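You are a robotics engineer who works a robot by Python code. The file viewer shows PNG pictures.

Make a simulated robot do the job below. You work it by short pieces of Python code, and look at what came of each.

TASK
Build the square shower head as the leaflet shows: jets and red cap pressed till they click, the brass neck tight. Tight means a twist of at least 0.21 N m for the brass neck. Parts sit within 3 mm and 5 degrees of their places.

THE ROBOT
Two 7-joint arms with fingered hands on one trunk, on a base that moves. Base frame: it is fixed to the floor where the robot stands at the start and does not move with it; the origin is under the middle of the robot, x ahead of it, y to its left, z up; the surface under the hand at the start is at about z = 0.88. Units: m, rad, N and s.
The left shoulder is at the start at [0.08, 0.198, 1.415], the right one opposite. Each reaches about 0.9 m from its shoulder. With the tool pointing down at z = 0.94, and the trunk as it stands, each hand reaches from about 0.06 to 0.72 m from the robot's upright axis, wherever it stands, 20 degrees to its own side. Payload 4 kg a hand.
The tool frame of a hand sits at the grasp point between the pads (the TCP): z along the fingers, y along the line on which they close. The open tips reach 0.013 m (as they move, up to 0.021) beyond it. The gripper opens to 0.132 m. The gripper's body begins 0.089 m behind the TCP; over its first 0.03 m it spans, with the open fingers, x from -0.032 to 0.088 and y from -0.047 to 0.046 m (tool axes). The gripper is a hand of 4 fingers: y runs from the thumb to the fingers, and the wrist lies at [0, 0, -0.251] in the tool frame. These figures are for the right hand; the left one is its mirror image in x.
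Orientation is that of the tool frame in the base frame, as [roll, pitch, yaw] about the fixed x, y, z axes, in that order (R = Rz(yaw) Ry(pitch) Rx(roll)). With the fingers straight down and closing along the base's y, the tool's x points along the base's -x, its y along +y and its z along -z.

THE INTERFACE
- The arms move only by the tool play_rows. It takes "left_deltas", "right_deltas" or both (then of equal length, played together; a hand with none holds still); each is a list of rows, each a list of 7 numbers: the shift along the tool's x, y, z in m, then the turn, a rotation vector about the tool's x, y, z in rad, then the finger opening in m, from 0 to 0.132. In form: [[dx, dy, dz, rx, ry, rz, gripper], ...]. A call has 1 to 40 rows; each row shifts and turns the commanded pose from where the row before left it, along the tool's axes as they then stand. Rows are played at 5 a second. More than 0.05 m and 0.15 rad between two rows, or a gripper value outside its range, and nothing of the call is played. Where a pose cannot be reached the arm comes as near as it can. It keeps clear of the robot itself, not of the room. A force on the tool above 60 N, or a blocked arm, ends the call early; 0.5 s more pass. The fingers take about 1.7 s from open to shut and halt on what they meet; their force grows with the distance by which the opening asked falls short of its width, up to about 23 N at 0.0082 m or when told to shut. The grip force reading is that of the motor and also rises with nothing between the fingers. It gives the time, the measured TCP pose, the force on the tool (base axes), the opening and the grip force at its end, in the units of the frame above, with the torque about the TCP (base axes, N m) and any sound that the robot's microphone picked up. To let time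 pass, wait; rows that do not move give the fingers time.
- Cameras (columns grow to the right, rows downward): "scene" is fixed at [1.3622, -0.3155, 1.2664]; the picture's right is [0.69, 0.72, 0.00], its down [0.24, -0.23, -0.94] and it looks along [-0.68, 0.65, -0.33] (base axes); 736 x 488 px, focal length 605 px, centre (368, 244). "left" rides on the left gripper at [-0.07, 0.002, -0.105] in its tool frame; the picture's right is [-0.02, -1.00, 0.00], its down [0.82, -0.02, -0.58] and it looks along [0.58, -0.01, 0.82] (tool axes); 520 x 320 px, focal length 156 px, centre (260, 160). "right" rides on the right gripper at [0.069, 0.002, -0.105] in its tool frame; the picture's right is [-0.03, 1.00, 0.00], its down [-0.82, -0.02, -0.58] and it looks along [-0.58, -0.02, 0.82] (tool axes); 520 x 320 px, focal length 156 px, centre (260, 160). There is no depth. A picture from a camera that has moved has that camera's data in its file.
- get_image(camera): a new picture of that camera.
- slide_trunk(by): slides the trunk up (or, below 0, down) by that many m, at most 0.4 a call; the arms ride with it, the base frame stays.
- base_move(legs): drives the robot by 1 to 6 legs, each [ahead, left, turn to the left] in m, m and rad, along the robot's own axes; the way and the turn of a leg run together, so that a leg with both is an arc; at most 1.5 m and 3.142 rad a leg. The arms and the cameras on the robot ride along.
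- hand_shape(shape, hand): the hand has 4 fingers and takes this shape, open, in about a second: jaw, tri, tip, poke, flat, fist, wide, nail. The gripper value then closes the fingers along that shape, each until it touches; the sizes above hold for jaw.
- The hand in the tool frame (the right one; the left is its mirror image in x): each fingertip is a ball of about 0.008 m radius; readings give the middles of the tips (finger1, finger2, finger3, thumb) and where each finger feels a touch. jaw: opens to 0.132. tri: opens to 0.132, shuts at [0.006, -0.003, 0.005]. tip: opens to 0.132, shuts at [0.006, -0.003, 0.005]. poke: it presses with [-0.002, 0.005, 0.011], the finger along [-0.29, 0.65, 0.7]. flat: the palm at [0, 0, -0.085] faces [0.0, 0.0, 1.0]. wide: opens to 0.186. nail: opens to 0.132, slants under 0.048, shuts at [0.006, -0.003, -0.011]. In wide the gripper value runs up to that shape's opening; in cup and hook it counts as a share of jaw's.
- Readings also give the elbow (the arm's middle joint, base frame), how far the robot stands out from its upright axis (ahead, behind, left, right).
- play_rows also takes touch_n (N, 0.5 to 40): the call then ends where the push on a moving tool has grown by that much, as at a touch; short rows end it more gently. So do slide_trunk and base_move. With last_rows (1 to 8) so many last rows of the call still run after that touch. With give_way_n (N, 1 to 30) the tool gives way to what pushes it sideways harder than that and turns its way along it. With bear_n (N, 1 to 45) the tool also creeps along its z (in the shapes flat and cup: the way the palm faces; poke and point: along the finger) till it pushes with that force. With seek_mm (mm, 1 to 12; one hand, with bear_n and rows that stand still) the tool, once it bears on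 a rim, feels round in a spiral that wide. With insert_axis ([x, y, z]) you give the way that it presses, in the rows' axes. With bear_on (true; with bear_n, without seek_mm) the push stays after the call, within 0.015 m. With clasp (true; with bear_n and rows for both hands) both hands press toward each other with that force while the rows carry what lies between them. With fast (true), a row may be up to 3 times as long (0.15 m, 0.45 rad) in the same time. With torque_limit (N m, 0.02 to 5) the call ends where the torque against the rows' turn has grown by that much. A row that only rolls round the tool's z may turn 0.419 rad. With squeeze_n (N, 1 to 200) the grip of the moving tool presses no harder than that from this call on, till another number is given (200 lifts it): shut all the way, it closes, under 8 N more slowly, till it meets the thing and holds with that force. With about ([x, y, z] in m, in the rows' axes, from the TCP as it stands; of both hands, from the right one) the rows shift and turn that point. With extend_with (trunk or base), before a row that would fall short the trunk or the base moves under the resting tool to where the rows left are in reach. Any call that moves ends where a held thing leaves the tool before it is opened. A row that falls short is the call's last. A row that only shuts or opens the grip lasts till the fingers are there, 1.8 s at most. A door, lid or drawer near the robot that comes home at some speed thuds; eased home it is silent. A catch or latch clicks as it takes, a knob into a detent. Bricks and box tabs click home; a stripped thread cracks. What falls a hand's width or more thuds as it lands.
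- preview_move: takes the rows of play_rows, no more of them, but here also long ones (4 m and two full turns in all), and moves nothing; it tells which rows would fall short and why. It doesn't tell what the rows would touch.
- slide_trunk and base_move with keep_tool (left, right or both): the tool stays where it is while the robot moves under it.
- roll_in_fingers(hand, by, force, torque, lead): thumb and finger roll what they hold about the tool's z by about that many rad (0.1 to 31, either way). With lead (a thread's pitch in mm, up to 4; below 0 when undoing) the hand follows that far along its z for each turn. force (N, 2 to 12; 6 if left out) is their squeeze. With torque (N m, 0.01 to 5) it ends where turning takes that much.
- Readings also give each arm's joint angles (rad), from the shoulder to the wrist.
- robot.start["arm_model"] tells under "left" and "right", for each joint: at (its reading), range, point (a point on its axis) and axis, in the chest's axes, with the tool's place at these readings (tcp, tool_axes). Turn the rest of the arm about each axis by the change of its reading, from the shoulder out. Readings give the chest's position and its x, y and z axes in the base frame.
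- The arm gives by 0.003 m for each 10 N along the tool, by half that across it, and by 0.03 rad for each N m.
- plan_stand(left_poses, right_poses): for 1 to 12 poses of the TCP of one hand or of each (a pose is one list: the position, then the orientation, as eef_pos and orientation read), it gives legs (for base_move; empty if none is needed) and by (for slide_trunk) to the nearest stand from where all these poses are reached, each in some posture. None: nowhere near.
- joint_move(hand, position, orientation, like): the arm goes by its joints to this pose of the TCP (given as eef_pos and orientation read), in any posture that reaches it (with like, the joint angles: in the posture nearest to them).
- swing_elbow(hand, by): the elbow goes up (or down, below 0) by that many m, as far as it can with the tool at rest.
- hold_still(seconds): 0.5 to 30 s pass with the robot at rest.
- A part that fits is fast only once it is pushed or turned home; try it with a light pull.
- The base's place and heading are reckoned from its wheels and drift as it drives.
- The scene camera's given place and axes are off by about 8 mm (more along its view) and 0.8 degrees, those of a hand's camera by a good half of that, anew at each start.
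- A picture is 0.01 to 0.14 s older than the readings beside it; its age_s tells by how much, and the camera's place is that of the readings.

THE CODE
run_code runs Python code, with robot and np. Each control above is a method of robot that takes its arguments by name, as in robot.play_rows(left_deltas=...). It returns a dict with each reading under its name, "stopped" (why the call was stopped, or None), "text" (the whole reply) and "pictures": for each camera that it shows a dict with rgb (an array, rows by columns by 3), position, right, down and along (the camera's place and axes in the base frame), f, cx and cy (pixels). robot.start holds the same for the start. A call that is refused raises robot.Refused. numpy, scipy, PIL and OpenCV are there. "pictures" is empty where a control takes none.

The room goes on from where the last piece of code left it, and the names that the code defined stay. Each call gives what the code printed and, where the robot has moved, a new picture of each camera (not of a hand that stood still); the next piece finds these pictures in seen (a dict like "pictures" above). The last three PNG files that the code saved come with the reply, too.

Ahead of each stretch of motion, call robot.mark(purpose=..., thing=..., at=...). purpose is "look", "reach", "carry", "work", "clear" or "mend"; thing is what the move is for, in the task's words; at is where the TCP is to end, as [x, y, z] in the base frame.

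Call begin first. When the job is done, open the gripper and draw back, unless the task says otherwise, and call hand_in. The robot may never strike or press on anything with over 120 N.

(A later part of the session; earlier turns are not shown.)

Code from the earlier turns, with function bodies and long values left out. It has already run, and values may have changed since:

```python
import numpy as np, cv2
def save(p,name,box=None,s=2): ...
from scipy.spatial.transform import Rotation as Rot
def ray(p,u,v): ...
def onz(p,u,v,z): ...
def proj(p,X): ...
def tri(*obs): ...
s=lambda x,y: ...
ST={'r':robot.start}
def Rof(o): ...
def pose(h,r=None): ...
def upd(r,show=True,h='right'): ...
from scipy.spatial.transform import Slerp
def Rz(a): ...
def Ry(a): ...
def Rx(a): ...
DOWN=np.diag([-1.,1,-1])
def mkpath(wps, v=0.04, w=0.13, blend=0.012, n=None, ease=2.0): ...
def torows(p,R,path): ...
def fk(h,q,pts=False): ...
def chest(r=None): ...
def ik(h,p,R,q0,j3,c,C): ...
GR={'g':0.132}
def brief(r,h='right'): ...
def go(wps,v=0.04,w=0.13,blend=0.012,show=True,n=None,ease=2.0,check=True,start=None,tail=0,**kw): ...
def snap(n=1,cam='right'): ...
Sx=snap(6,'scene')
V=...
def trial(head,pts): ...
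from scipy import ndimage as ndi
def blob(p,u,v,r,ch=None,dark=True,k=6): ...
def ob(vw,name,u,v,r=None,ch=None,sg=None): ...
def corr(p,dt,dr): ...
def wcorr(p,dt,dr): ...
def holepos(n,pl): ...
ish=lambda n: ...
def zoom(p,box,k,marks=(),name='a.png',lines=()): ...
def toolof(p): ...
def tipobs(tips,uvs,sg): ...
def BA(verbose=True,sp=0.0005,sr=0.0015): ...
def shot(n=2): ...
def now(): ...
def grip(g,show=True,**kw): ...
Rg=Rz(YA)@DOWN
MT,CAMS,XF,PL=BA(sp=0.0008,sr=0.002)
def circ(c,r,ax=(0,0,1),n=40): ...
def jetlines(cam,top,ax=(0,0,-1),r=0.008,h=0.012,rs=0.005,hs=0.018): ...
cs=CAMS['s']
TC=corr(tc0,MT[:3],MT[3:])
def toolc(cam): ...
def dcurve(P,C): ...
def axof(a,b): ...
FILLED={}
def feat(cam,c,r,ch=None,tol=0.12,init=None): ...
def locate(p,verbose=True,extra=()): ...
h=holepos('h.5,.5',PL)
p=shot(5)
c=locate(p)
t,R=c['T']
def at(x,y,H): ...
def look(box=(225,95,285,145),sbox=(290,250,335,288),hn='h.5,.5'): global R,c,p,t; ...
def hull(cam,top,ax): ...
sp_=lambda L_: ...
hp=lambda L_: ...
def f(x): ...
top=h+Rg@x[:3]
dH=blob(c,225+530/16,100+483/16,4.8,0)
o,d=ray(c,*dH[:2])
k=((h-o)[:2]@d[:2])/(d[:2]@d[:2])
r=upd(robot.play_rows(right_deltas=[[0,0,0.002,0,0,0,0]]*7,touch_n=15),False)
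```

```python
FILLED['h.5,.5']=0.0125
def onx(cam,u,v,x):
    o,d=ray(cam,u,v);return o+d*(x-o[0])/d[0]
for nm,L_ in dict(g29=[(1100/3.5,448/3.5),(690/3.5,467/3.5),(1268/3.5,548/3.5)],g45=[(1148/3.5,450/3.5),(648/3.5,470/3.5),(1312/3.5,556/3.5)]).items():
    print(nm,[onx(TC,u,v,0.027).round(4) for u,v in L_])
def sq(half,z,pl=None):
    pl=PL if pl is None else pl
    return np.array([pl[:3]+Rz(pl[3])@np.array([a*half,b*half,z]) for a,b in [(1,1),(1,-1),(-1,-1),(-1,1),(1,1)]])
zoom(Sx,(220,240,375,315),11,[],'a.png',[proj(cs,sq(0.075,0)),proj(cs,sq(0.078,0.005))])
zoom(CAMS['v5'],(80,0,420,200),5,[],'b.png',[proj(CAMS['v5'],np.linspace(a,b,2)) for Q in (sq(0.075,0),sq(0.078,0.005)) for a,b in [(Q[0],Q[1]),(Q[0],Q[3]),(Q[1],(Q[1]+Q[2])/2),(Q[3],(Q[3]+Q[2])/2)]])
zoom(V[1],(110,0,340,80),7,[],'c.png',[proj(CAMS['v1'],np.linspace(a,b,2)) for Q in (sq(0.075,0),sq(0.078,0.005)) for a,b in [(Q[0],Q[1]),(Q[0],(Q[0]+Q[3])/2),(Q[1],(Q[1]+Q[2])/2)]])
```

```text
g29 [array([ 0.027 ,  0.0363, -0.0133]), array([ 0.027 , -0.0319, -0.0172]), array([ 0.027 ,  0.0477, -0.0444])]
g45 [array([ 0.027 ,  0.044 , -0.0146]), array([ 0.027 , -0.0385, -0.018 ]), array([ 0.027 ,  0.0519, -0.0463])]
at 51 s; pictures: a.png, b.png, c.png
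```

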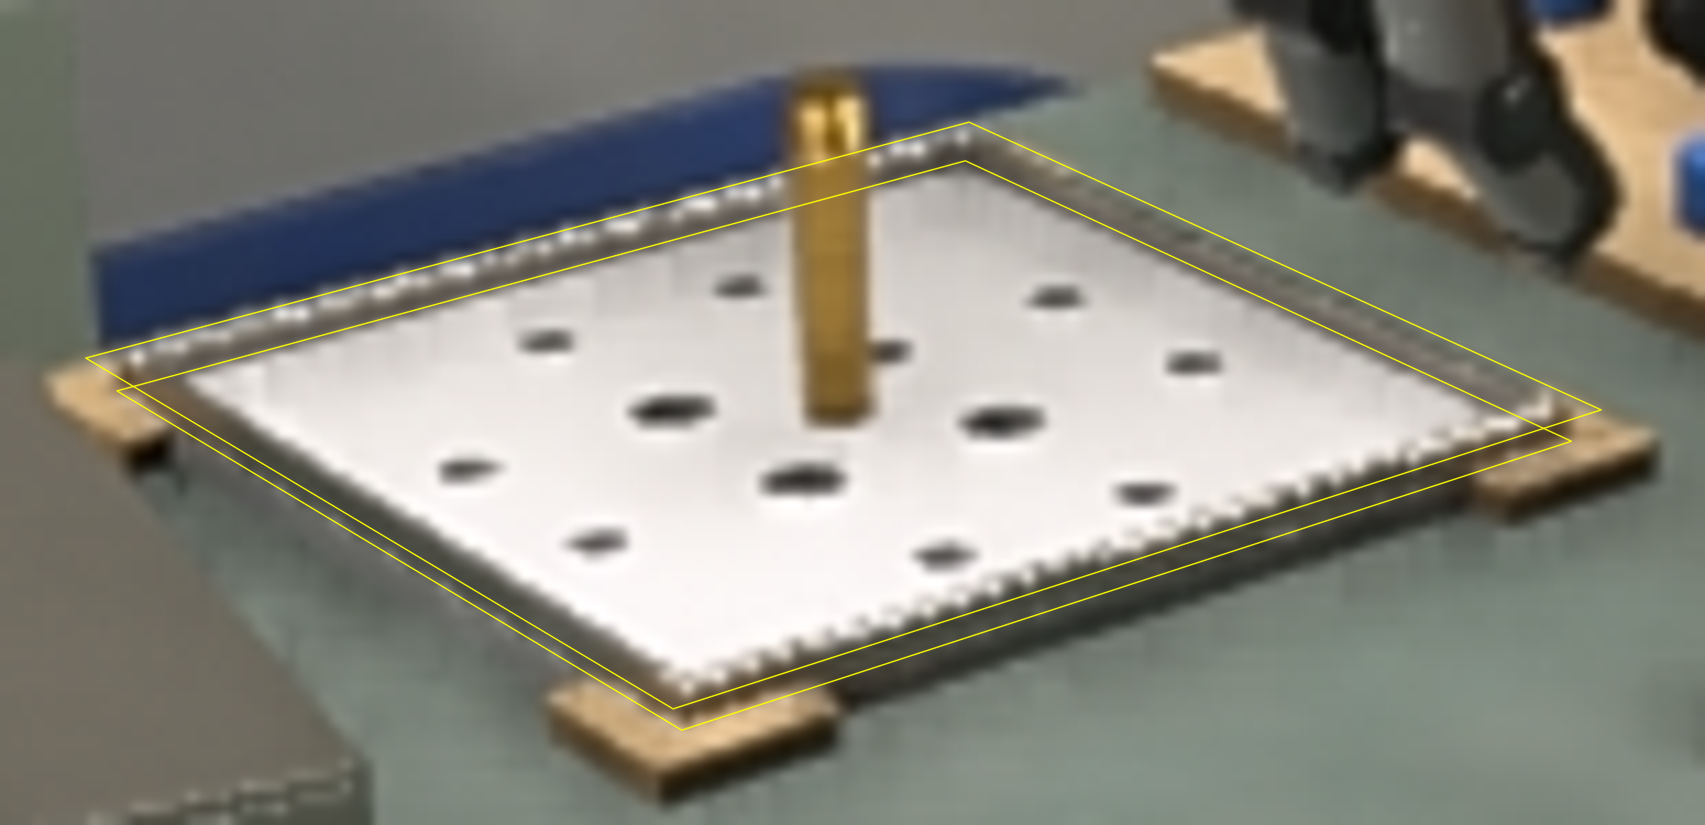

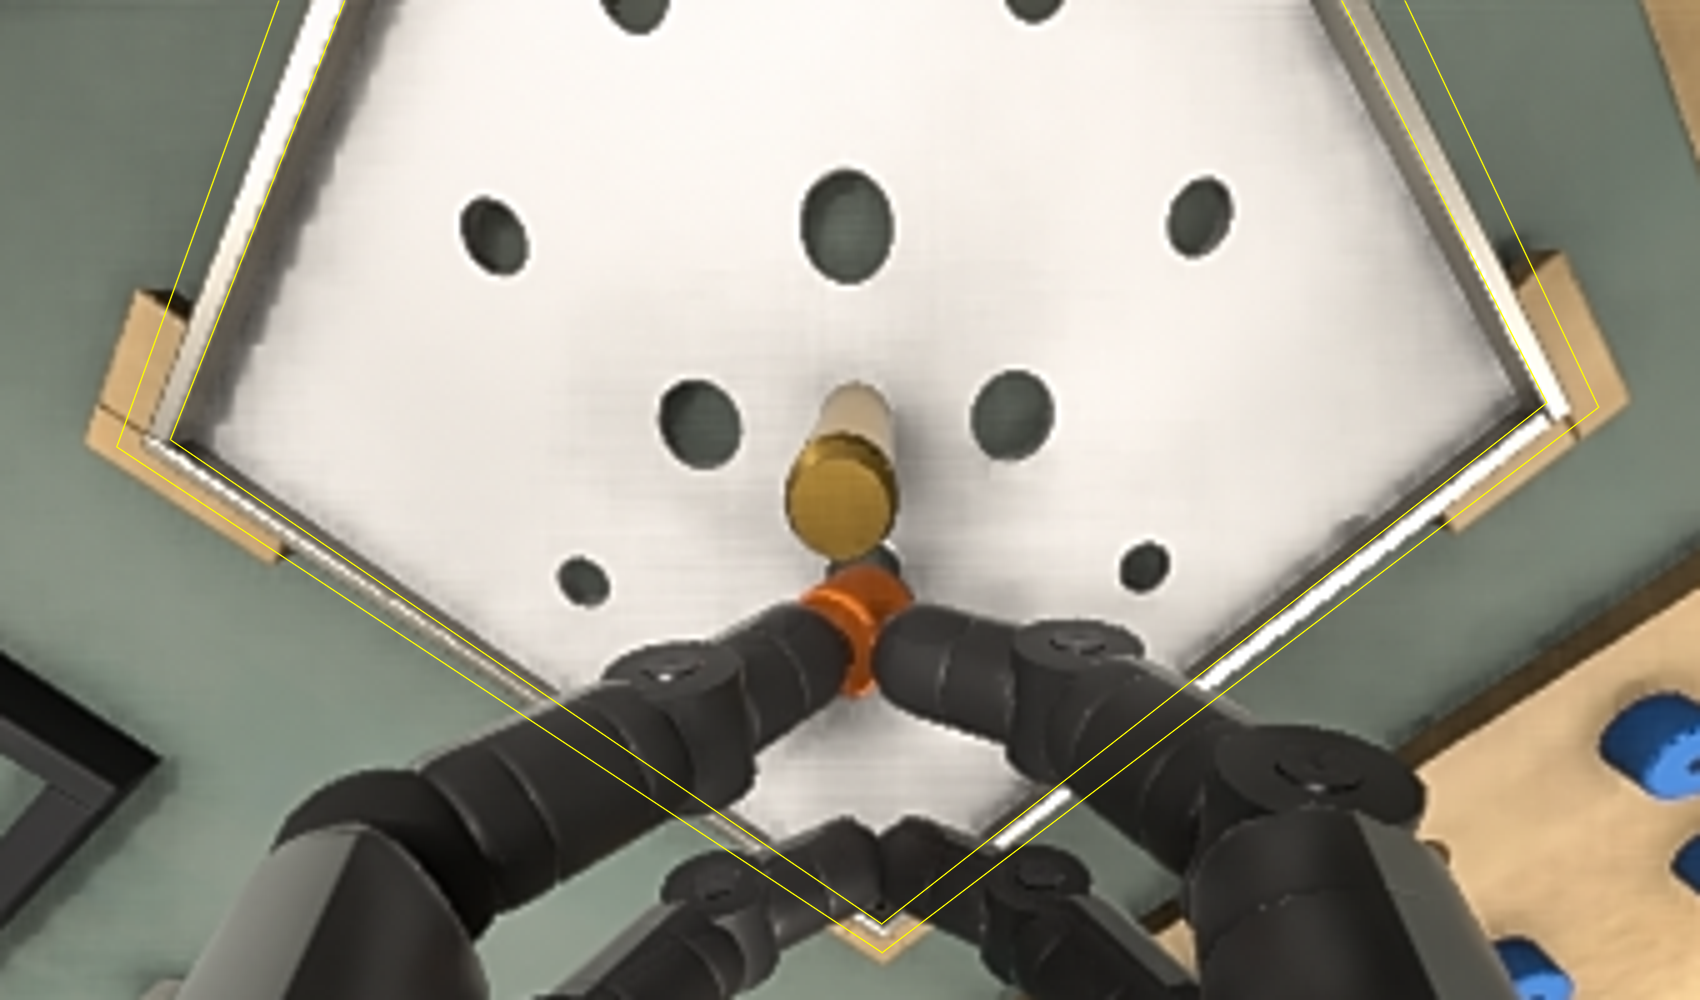

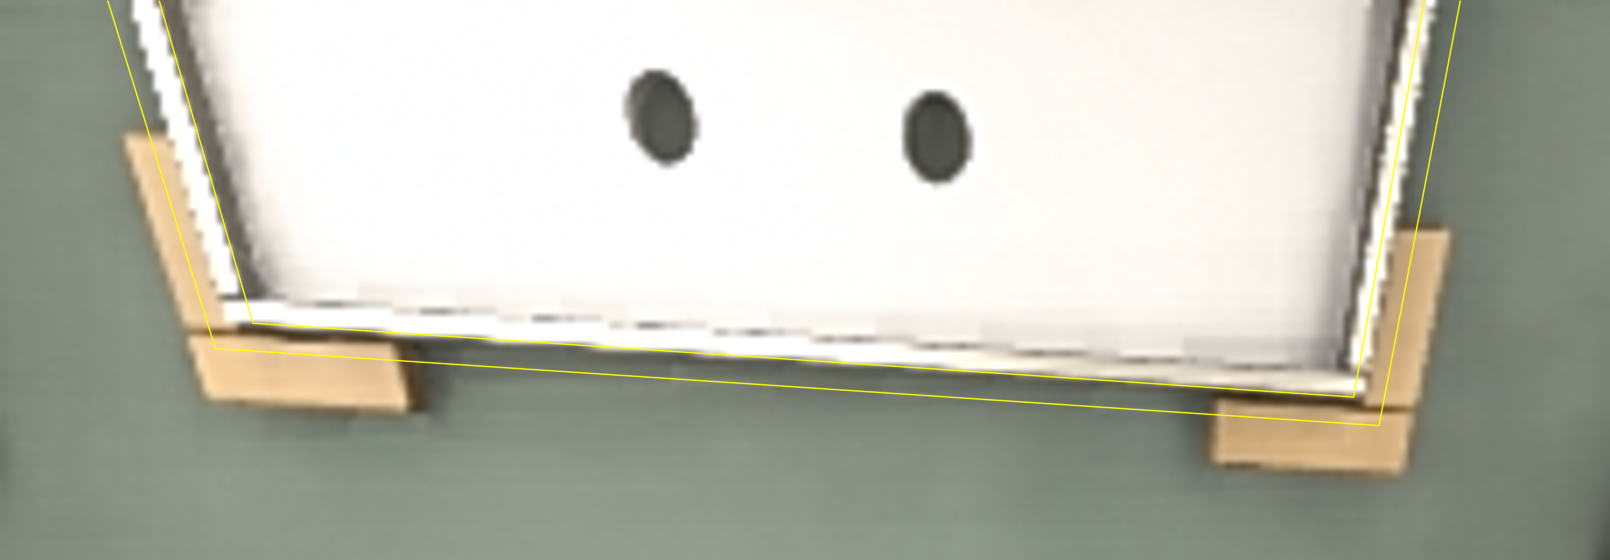

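```python
PIN=np.array([0.018,-0.0003,0.0])
def Ry_(deg): return Rz(np.radians(deg))@DOWN
def over(X,yaw,z):
    R=Ry_(yaw);q=np.array([X[0],X[1],0])-R@PIN;q[2]=z;return q,R
def yawsteps(a,b,n): return list(np.linspace(a,b,n+1)[1:])
def est():
    # tool pose: mean of the arm's reading and the hand camera's place
    global p,t,R
    p=shot(2);t1,R1=p['T'];t2,R2=pose('right');t=(t1+t2)/2-[0,0,0.0002];R=Slerp([0,1],Rot.from_matrix([R1,R2]))(0.5).as_matrix()
    cam=dict(p);cam.update(position=t+R@TC['position'],right=R@TC['right'],down=R@TC['down'],along=R@TC['along']);cam['T']=(t,R);p=cam
    return cam
def finddot(cam,X,kind):
    ch,r={'o':(0,0.0039),'b':(2,0.002)}[kind]
    u=proj(cam,X);rp=cam['f']*r/((X-cam['position'])@cam['along'])
    g_=ndi.gaussian_filter(cam['rgb'][...,ch].astype(float),rp*0.5)-ndi.gaussian_filter(cam['rgb'][...,ch].astype(float),rp*1.3)
    rgb=ndi.gaussian_filter(cam['rgb'].astype(float),(rp*1.5,rp*1.5,0));col=(rgb[...,0]-rgb[...,2]) if kind=='o' else (rgb[...,2]-rgb[...,0])
    Y,Xg=np.mgrid[:320,:520];g_[(np.hypot(Xg+.5-u[0],Y+.5-u[1])>9)|(col<25)]=99
    j=np.unravel_index(g_.argmin(),g_.shape);b=blob(cam,j[1]+.5,j[0]+.5,rp,ch);b=blob(cam,*b[:2],rp,ch)
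    return b,b[2]/rp
robot.mark(purpose='reach',thing='orange jet',at=list(over(XF['or4'],-3,0.910)[0]))
t,R=c['T']
go([(t+[0.004,0.004,0.022],Rg,0.01),(*over([0.70,0.29],30,0.95),0.025),(*over(XF['or4'],-3,0.947),0.028),(*over(XF['or4'],-3,0.936),0.028)],start=(t,R),v=0.03,blend=0.006)
est();b,k=finddot(p,XF['or4'],'o');J=onz(p,*b[:2],0.9105);print(b,k,J,R.T@(J-t))
zoom(p,(160,60,360,200),6,[b],'b.png')
```

```text
t 53.6 stopped: None
right_eef_pos: [0.7841, 0.3639, 0.9361]
right_orientation: [3.141, -0.001, 3.083]
right_contact_force: [0.7, -0.1, 0.0]
right_moment: [0.0, 0.01, 0.01]
right_finger_gap: 0.0277
right_grip_force: 0.1
right_fingertips: [[0.0177, 0.022, 0.0047], [-0.0179, 0.0213, 0.0054], [-0.0177, -0.0218, 0.0047], [0.0186, -0.0212, 0.0051]]
right_joint angles: [-0.225, 0.702, -0.262, 1.361, 2.328, 2.26, 1.454]
right joints allow a turn about the tool's z of: [1.396, -4.363]
chest position: [0.2162, 0.2051, 1.4195]
[256.5804 119.7956   4.3944] 0.9391045294532823 [0.7656 0.3669 0.9105] [0.0182 0.0015 0.0264]
at 54 s; pictures: scene, right, b.png
```

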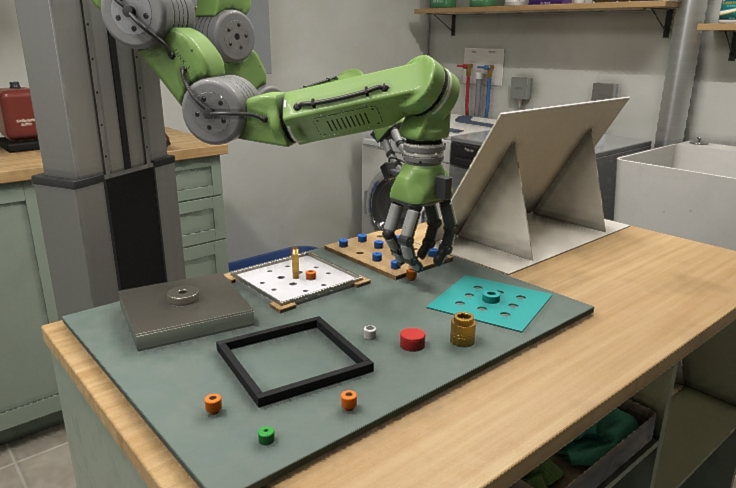

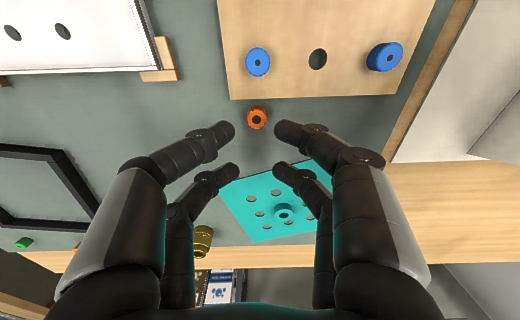

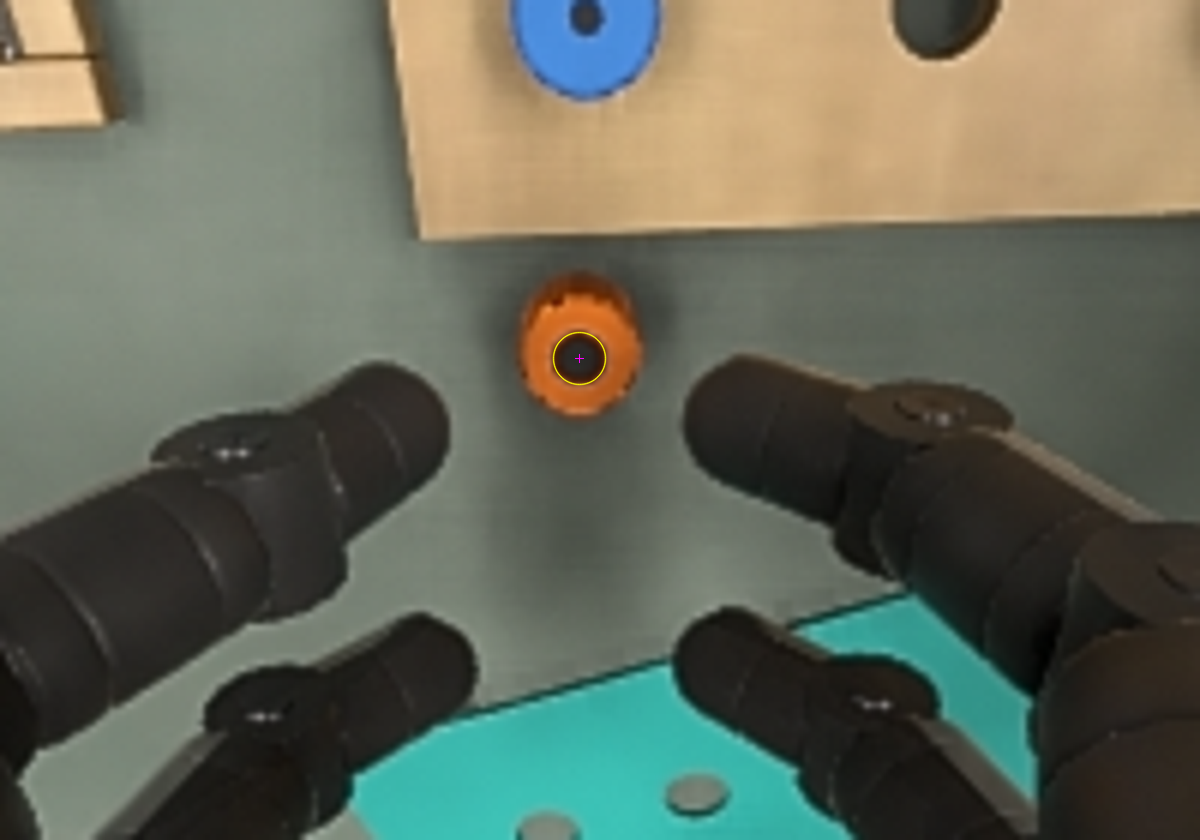

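```python
Rg=Ry_(-3);q,_=over(J,-3,0.9097)
go([(q+[0,0,0.016],Rg),(q,Rg)],start=(t,R),v=0.01,blend=0.002,show=False,touch_n=3)
print(ST['r']['stopped']);est();b0,k=finddot(p,J,'o');J2=onz(p,*b0[:2],0.9105);print(t,b0,R.T@(J2-t))
e_=R.T@(J2-t)-PIN
if abs(e_[0])<0.0012 and abs(e_[1])<0.0012:
    grip(0.0,squeeze_n=5)
    est();b,k=finddot(p,J2,'o');print(b)
zoom(p,(225,105,285,150),16,[b],'b.png')
```

```text
None
[0.7841 0.3671 0.909 ] [253.72   133.2634   5.1888] [ 0.019  -0.0002 -0.0015]
t 56.2 stopped: None
right_eef_pos: [0.7845, 0.3668, 0.909]
right_orientation: [-3.141, -0.001, 3.092]
right_contact_force: [0.3, 0.3, 0.4]
right_mean force: [0.11, -0.06, -0.01]
right_moment: [0.03, 0.02, 0.03]
right_finger_gap: 0.0103
right_grip_force: 0.5
right_fingertips: [[0.0176, 0.0162, 0.0063], [-0.0178, 0.0082, 0.0043], [-0.0178, -0.0081, 0.0044], [0.0177, -0.0154, 0.0058]]
right_touch: [[0.018, 0.0078, 0.0057], -, -, [0.0195, -0.0087, 0.0057]]
right_joint angles: [-0.23, 0.712, -0.278, 1.276, 2.416, 2.115, 1.539]
right joints allow a turn about the tool's z of: [1.396, -4.538]
chest position: [0.2162, 0.205, 1.4195]
[253.6309 133.9351   5.2363]
at 56 s; pictures: scene, right, b.png
```

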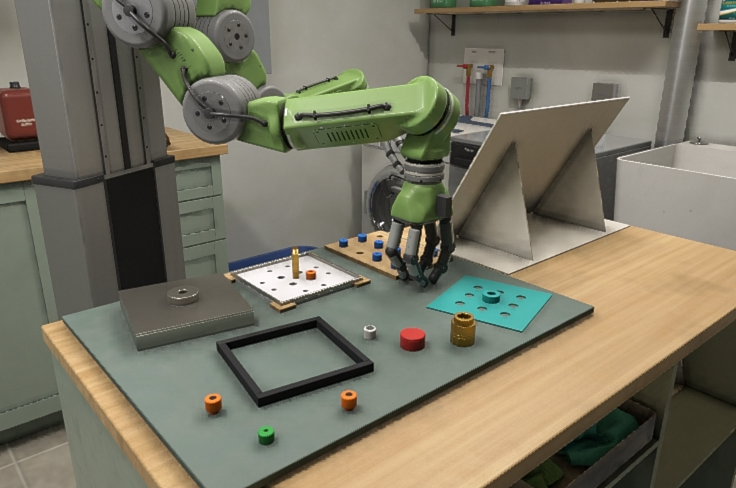

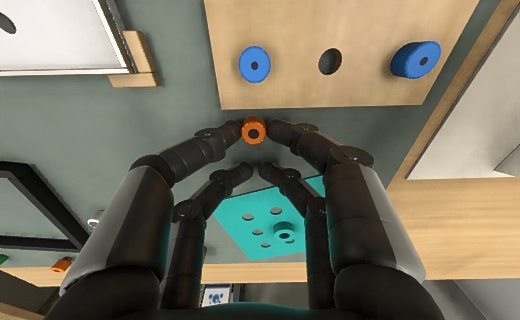

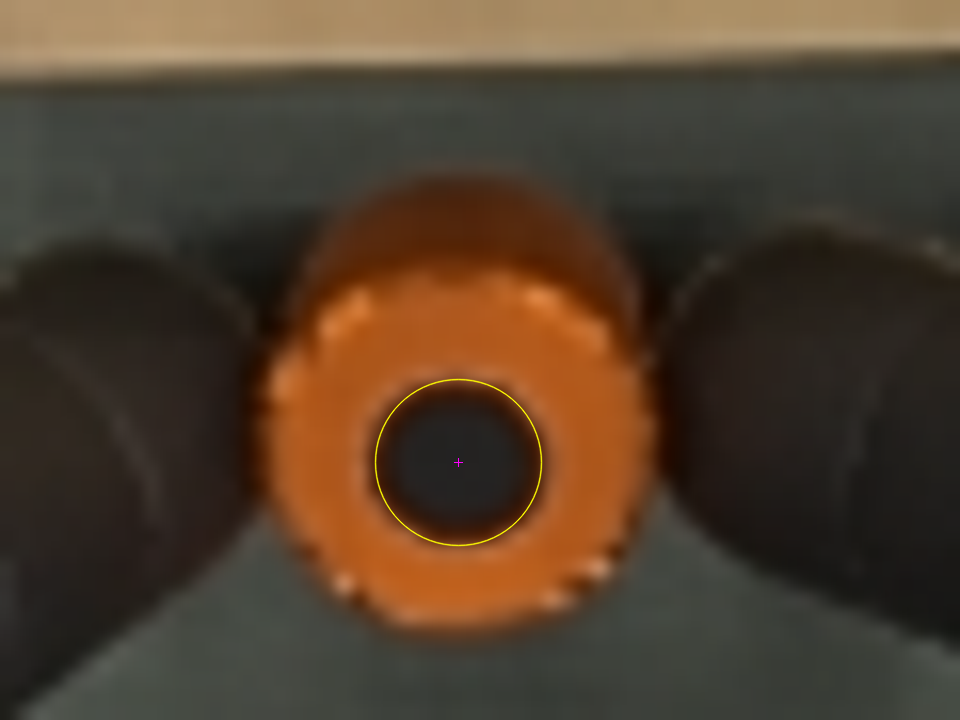

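```python
def heldjet(cam,kind,zt,guess=(0.0185,-0.0003)):
    # dot of the held jet in the tool frame, at tool depth zt
    tc=dict(TC);tc['rgb']=cam['rgb'];b,k=finddot(tc,np.array([*guess,zt]),kind)
    o,d=ray(TC,*b[:2]);return o+d*(zt-o[2])/d[2],b,k
ZT=t[2]-0.9105;print('held',heldjet(p,'o',ZT))
hn='h.5,-.5';h=holepos(hn,PL);Rg=Ry_(-48)
robot.mark(purpose='carry',thing='orange jet',at=list(over(h,-48,0.912)[0]))
upd(robot.play_rows(right_deltas=[[0,0,0,0,0,0,0]]),False)
go([(t+[0,0,0.03],R),(*over(h+[0.015,0,0],-48,0.942),),(*over(h,-48,0.925),)],start=(t,R),v=0.035,blend=0.007)
p=shot(3);c=locate(p);t,R=c['T'];jt,b,k=heldjet(p,'o',ZT);print(jt,b,k);print('hole in tool',R.T@(h-t))
zoom(c,(215,85,295,155),13,[b],'b.png',jetlines(TC,jt,(0,0,1),.0085,.0125,.005,.0175)+[proj(c,circ(h,.0063))]);zoom(snap(6,'scene'),(270,245,325,295),16,[],'c.png')
```

```text
held (array([ 0.0188, -0.0002, -0.0022]), array([253.6309, 133.9351,   5.2363]), np.float64(0.9164316589597885))
t 59.1 stopped: None
right_eef_pos: [0.6727, 0.1988, 0.9244]
right_orientation: [-3.141, 0.001, 2.304]
right_contact_force: [0.8, -0.5, 0.0]
right_moment: [-0.01, -0.01, 0.0]
right_finger_gap: 0.0092
right_grip_force: 4.4
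right_fingertips: [[0.0179, 0.0136, 0.0046], [-0.0178, 0.0064, 0.0044], [-0.0177, -0.0053, 0.0032], [0.0178, -0.0141, 0.0048]]
right_touch: [[0.0176, 0.0079, 0.0055], -, -, [0.0196, -0.0077, 0.0051]]
right_joint angles: [-0.03, 0.105, -0.157, 2.051, 2.032, 2.655, 1.74]
right joints allow a turn about the tool's z of: [1.222, -4.712]
chest position: [0.2162, 0.2042, 1.4191]
locate [ 0.0001  0.0006  0.0002  0.0004 -0.0003  0.0024] [('h.5,.5', np.float64(0.96), 0.06), ('h-.5,.5', np.float64(1.0), 0.15), ('h-.5,-.5', np.float64(1.02), 0.11), ('h-1,-.5', np.float64(0.96), 0.04), ('h.5,1', np.float64(0.95), 0.07), ('h-.5,-1', np.float64(0.94), 0.04)]
[ 0.0186 -0.0001 -0.0022] [253.809  134.2124   5.2976] 0.9271556772343003
hole in tool [ 0.0154 -0.0006  0.026 ]
at 59 s; pictures: scene, right, b.png, c.png
```

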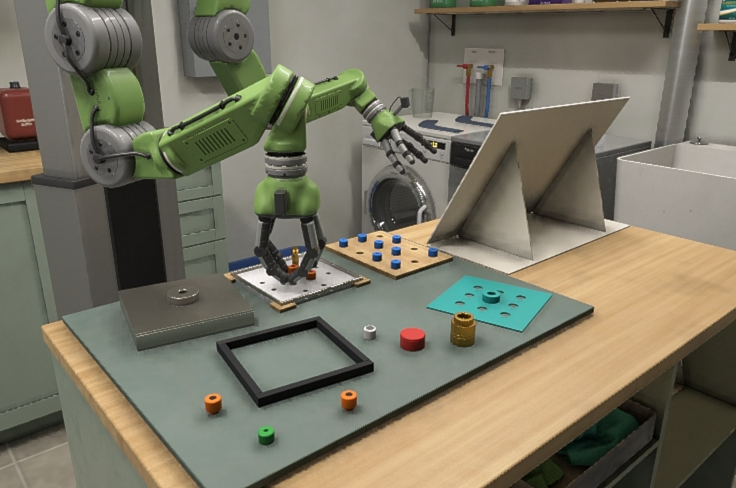

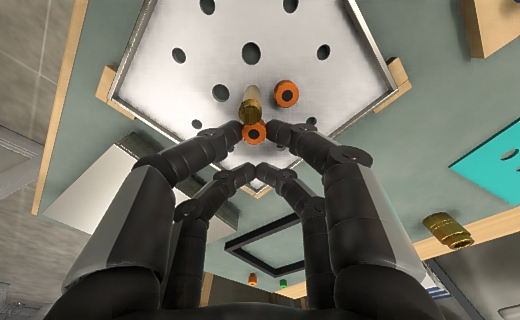

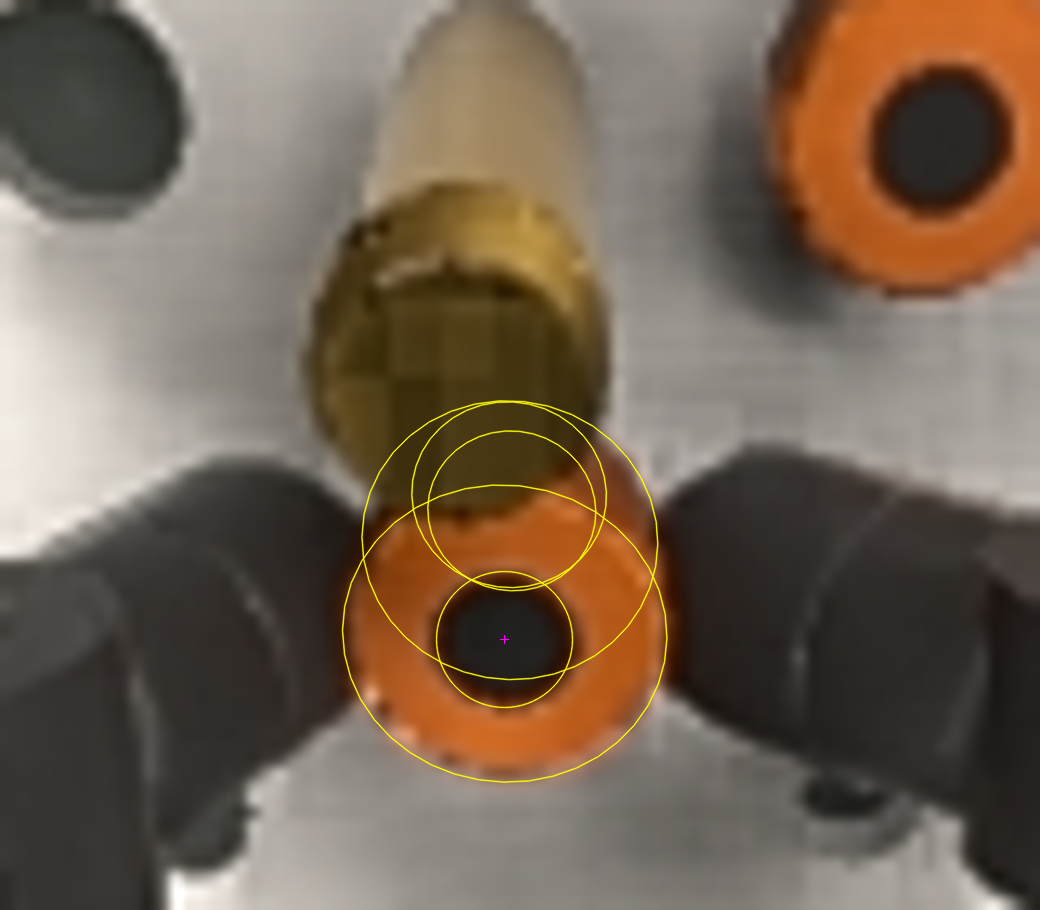

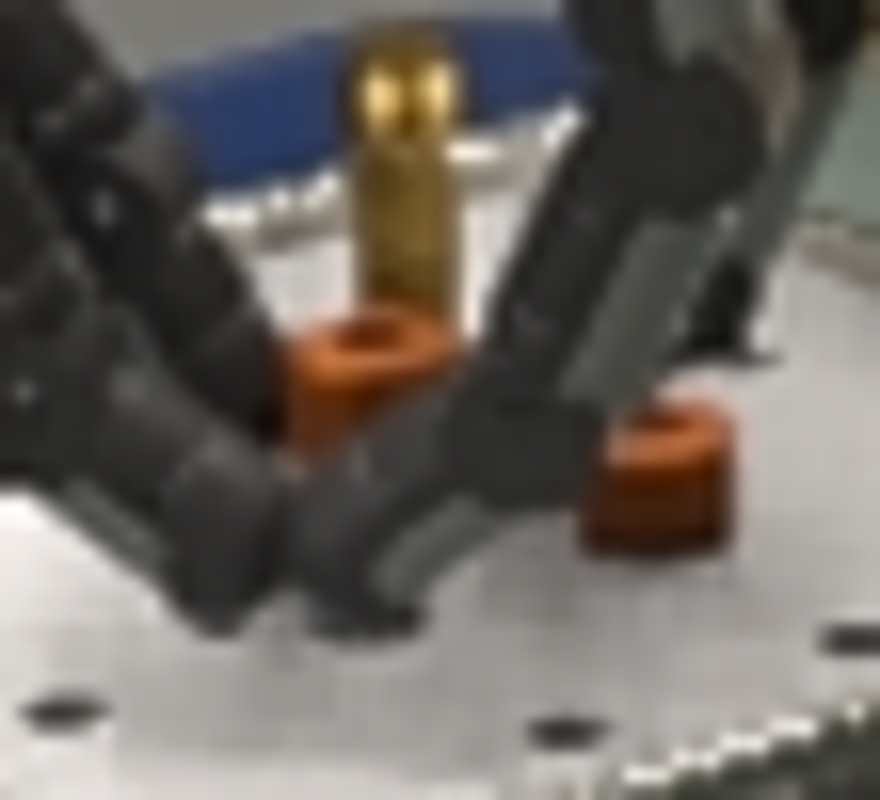

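```python
def aimat(h,jt,H,Rg):
    # tool position that puts the stem tip H above the hole
    return h+[0,0,H]-Rg@(jt+[0,0,0.0175])
def offs(h,jt): return Rg.T@(t+R@(jt+[0,0,0.0175])-h)
go([(aimat(h,jt,0.002,Rg),Rg)],start=(t,R),v=0.006,ease=1.5,show=False,check=False)
p=shot(3);c=locate(p);t,R=c['T'];print('stem - hole',offs(h,jt))
zoom(c,(215,85,295,155),13,[],'b.png',jetlines(TC,jt,(0,0,1),.0085,.0125,.005,.0175))
```

```text
locate [ 0.0006  0.0012 -0.0003  0.0004 -0.0008  0.0051] [('h.5,.5', np.float64(0.97), 0.12), ('h-.5,.5', np.float64(1.01), 0.07), ('h-.5,-.5', np.float64(1.02), 0.03), ('h1,.5', np.float64(0.93), 0.19), ('h-1,-.5', np.float64(0.97), 0.06), ('h.5,1', np.float64(0.96), 0.14), ('h-.5,-1', np.float64(0.96), 0.04)]
stem - hole [-0.0016 -0.0001 -0.0011]
at 60 s; pictures: scene, right, b.png
```

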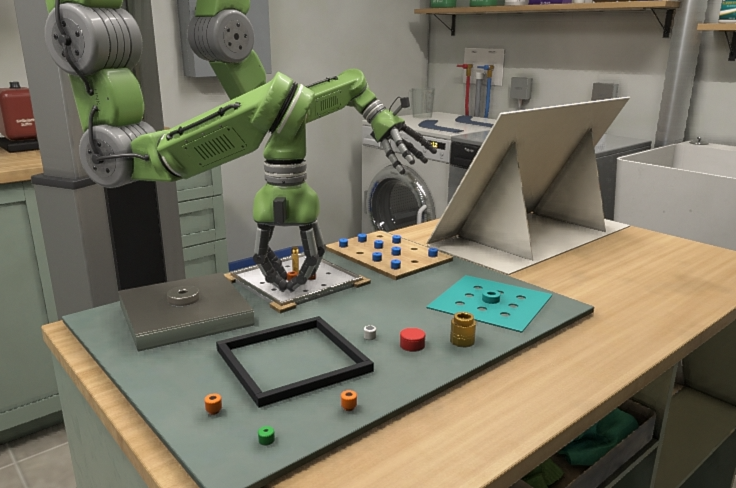

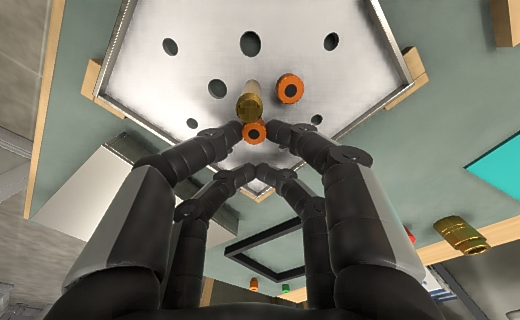

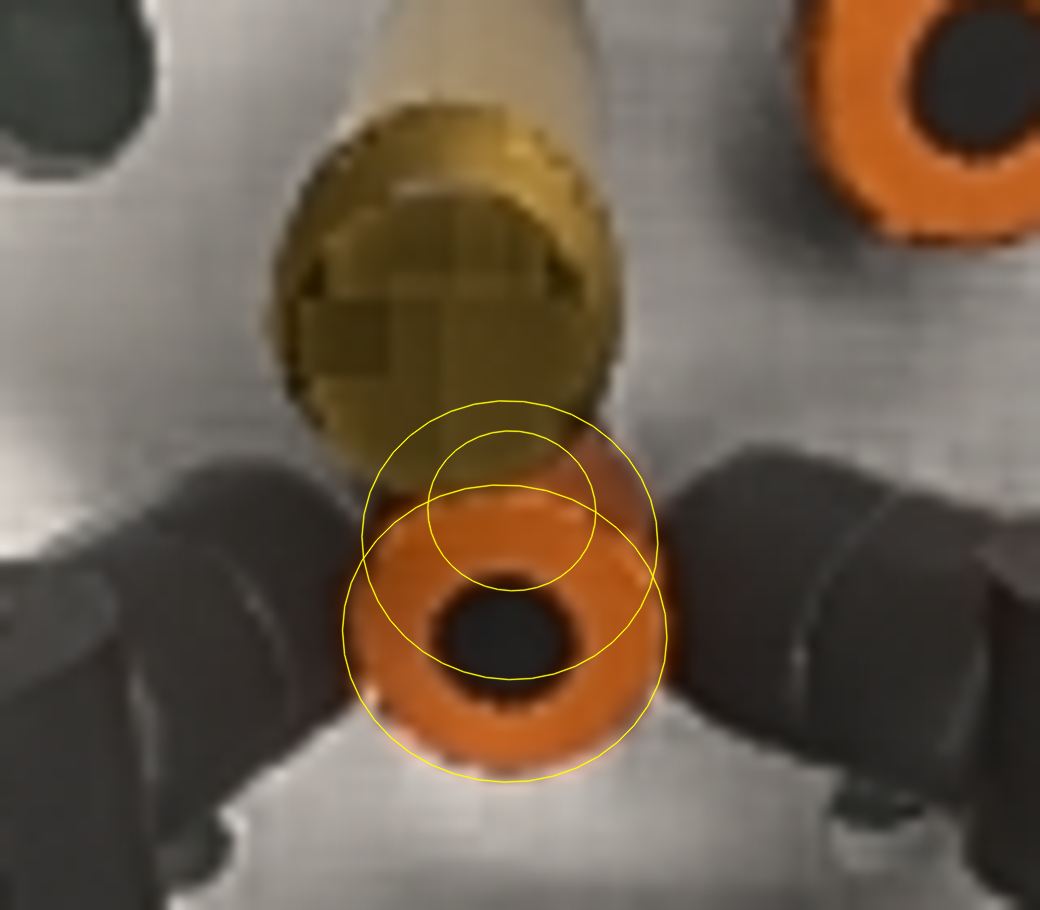

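```python
go([(aimat(h,jt,0.001,Rg),R)],start=(t,R),n=1,show=False,check=False)
p=shot(2);c=locate(p,False);t,R=c['T'];e_=offs(h,jt);print('stem - hole',e_)
if np.hypot(*e_[:2])<0.0007:
    go([(aimat(h,jt,-0.004,Rg),R)],start=(t,R),v=0.0015,ease=0.5,check=False,touch_n=3)
    p=shot(2);c=locate(p,False);t,R=c['T'];print('stem - hole',offs(h,jt),heldjet(p,'o',ZT))
zoom(c,(215,85,295,155),13,[],'b.png',jetlines(TC,jt,(0,0,1),.0085,.0125,.005,.0175))
```

```text
stem - hole [ 0.0007 -0.0001 -0.0011]
t 62.6 stopped: stopped in row 4 (right hand): the force on the tool changed by as much as was asked; the commanded pose now lies on the row's line, as far along as the tool got
right_eef_pos: [0.6757, 0.1949, 0.912]
right_orientation: [-3.137, -0.009, 2.296]
right_contact_force: [-1.2, 1.1, 2.7]
right_moment: [0.02, 0.03, 0.03]
right_finger_gap: 0.0096
right_grip_force: 4.8
right_fingertips: [[0.0179, 0.0136, 0.0046], [-0.0178, 0.0064, 0.0044], [-0.0177, -0.0053, 0.0032], [0.0178, -0.0141, 0.0048]]
right_touch: [[0.0179, 0.0087, 0.0066], -, -, [0.0184, -0.0098, 0.0066]]
right_joint angles: [-0.01, 0.108, -0.171, 2.018, 2.114, 2.564, 1.806]
right joints allow a turn about the tool's z of: [1.047, -4.887]
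chest position: [0.2158, 0.2041, 1.4191]
stopped in row 4 (right hand): the force on the tool changed by as much as was asked; the commanded pose now lies on the row's line, as far along as the tool got
stem - hole [-0.0007 -0.      0.0023] (array([ 0.0185, -0.0003, -0.0022]), array([253.5198, 134.4166,   5.2641]), np.float64(0.9212949631492783))
at 63 s; pictures: scene, right, b.png
```

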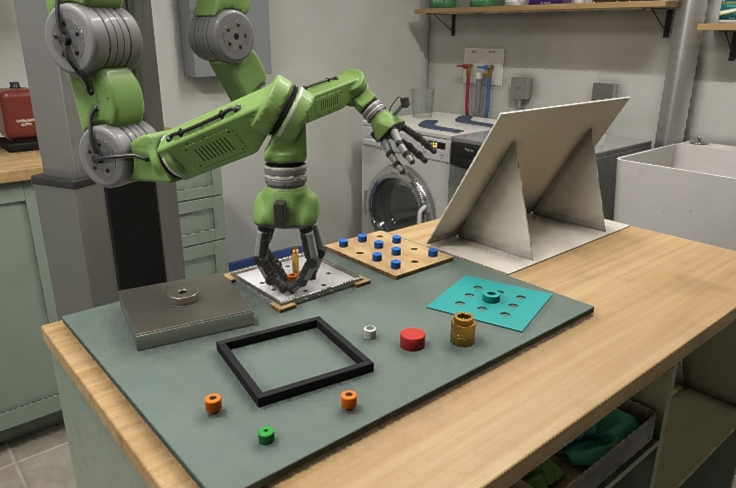

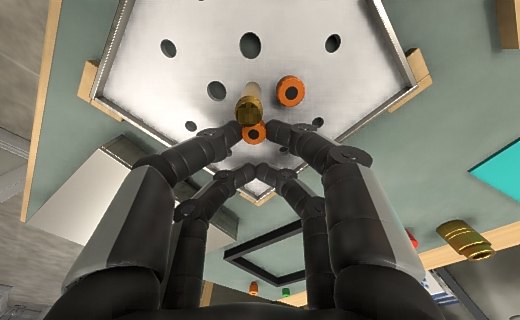

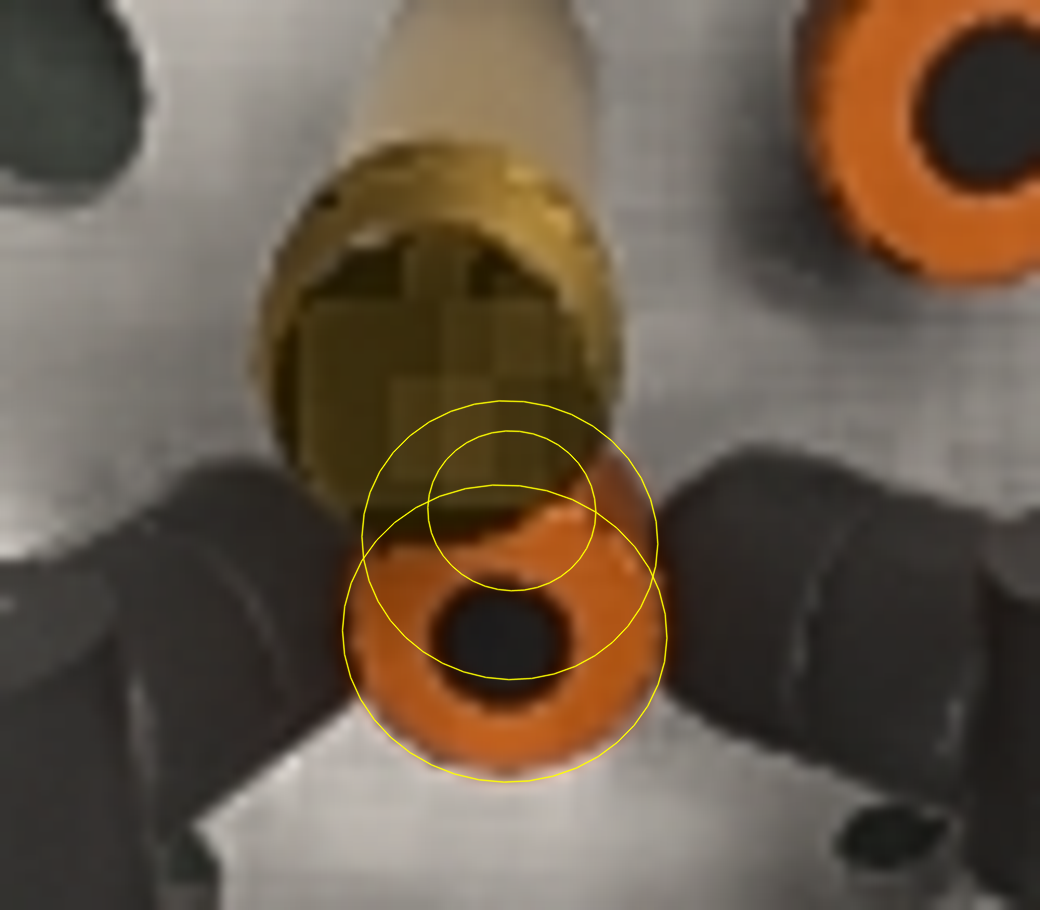

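```python
def release_press(h,Rg,gopen=0.024,F=15):
    global p,c,t,R
    top=lambda H: h+[0,0,H+0.005]-Rg@PIN
    robot.mark(purpose='work',thing=THING,at=list(top(0.02)))
    t0=t
    path=[(t0+[0,0,0.0005],R,gopen),(t0+[0,0,0.001],R,gopen),(t0+[0,0,0.006],Rg,gopen),(top(0.021),Rg,gopen),(top(0.026),Rg,gopen*0.6),(top(0.027),Rg,0.0),(top(0.027),Rg,0.0)]
    r=upd(robot.play_rows(right_deltas=torows(t,R,path),squeeze_n=8),False);GR['g']=0.0
    print(r['stopped'],r['right_finger_gap'],r['right_contact_force'])
    r=upd(robot.play_rows(right_deltas=[[0,0,0.003,0,0,0,0]]*2+[[0,0,0.002,0,0,0,0]]*6,touch_n=F),False)
    print([l for l in r['text'].split('\n') if l.startswith(('heard','stopped','right_contact','right_joint a','right_eef'))])
    p=shot(2);c=locate(p,False);t,R=c['T'];print('tips - hole',Rg.T@(t+R@(PIN+[0,0,0.005])-h))
    return 'snap' in r['text'] or 'click' in r['text']
THING='orange jet'
ok=release_press(h,Rg)
if ok: FILLED[hn]=0.0125
zoom(snap(6,'scene'),(270,245,325,295),16,[],'c.png')
```

```text
None 0.0002 [0.2, -0.6, 0.2]
['right_eef_pos: [0.6758, 0.1959, 0.9243]', 'right_contact_force: [-1.1, 0.0, 2.8]', 'right_joint angles: [-0.019, 0.106, -0.147, 2.035, 2.035, 2.651, 1.74]', 'heard: snap', "stopped in row 7 (right hand): the force on the tool changed by as much as was asked; the commanded pose now lies on the row's line, as far along as the tool got"]
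tips - hole [-0.0007  0.0018 -0.02  ]
at 67 s; pictures: scene, right, c.png
```

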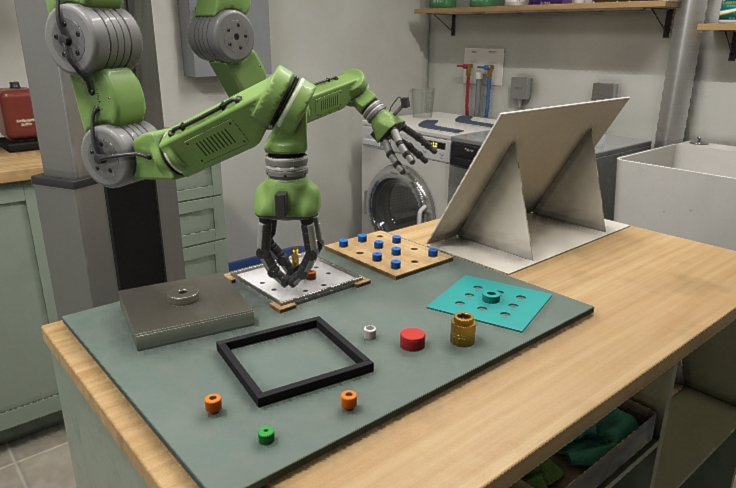

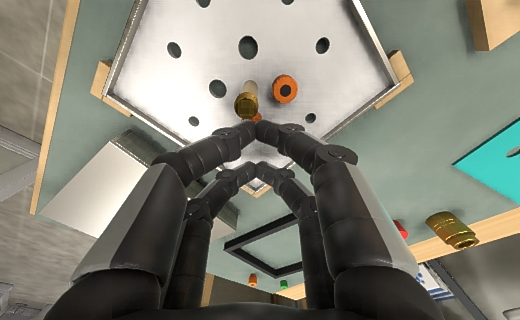

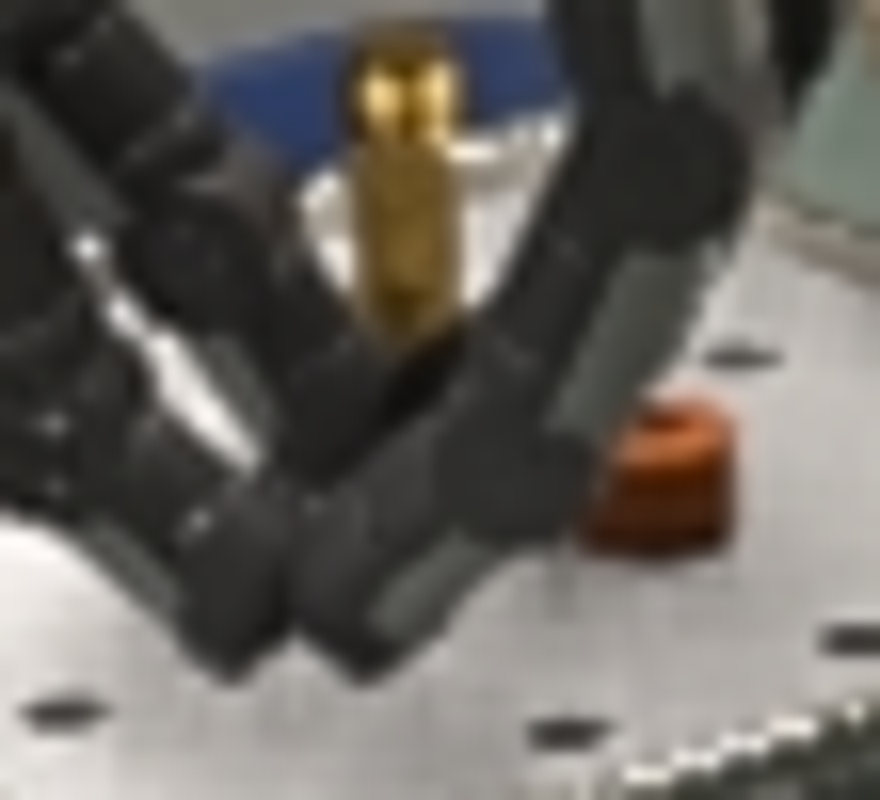

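```python
def pick(X,yaw,kind,ztop,zgrip,gopen=0.028,touch=3):
    # from the hover: aim, come down, check, close softly
    global J,ZT,Rg
    est();b,k=finddot(p,X,kind);J=onz(p,*b[:2],ztop);print('hover',b,round(k,2),J,R.T@(J-t))
    if not 0.7<k<1.25: raise RuntimeError('dot')
    Rg=Ry_(yaw);q,_=over(J,yaw,zgrip)
    go([(q+[0,0,0.016],Rg),(q,Rg)],start=(t,R),v=0.01,blend=0.002,show=False,touch_n=touch)
    est();b0,k=finddot(p,J,kind);J2=onz(p,*b0[:2],ztop);e_=R.T@(J2-t)-PIN;print(ST['r']['stopped'],t,b0,'err',e_)
    if abs(e_[0])>0.0014 or abs(e_[1])>0.0011 or abs(t[2]-zgrip)>0.0013:
        q,_=over(J2,yaw,zgrip);go([(t+(q-t)*0.75,R)],start=(t,R),n=1,show=False,check=False)
        est();b0,k=finddot(p,J,kind);J2=onz(p,*b0[:2],ztop);e_=R.T@(J2-t)-PIN;print('corrected',t,b0,'err',e_)
        if abs(e_[0])>0.0018 or abs(e_[1])>0.0015: raise RuntimeError('off')
    z1=t[2]
    r=upd(robot.play_rows(right_deltas=[[0,0,0,0,0,0,0]]*2,squeeze_n=5),False);GR['g']=0.0
    est();ZT=(z1+t[2])/2-ztop;print('held',heldjet(p,kind,ZT),r['right_grip_force'],r.get('right_touch'))
    zoom(p,(225,105,285,150),12,[],'b.png')
robot.mark(purpose='reach',thing='orange jet',at=list(over(XF['or2'],77,0.910)[0]))
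go([(t+[0.003,-0.003,0.018],Rg,0.0),(*over([0.72,0.17],-20,0.955),0.01),(*over([0.85,0.11],35,0.955),0.025),(*over(XF['or2'],77,0.948),0.028),(*over(XF['or2'],77,0.936),0.028)],start=(t,R),v=0.04,w=0.145,blend=0.006)
est();zoom(p,(160,40,360,200),5,[proj(p,XF['or2'])],'a.png')
```

```text
t 71.8 stopped: None
right_eef_pos: [0.9622, 0.0727, 0.9344]
right_orientation: [-3.134, 0.001, -1.803]
right_contact_force: [-0.8, 0.5, -0.6]
right_moment: [0.0, 0.04, 0.01]
right_finger_gap: 0.0265
right_grip_force: 0.0
right_fingertips: [[0.0167, 0.0208, 0.006], [-0.018, 0.0213, 0.0044], [-0.0178, -0.0216, 0.0049], [0.0175, -0.0214, 0.0049]]
right_joint angles: [0.379, 1.025, -0.218, 0.707, 2.569, 1.817, -0.305]
right joints allow a turn about the tool's z of: [3.316, -2.618]
chest position: [0.2169, 0.2026, 1.4207]
at 72 s; pictures: scene, right, a.png
```

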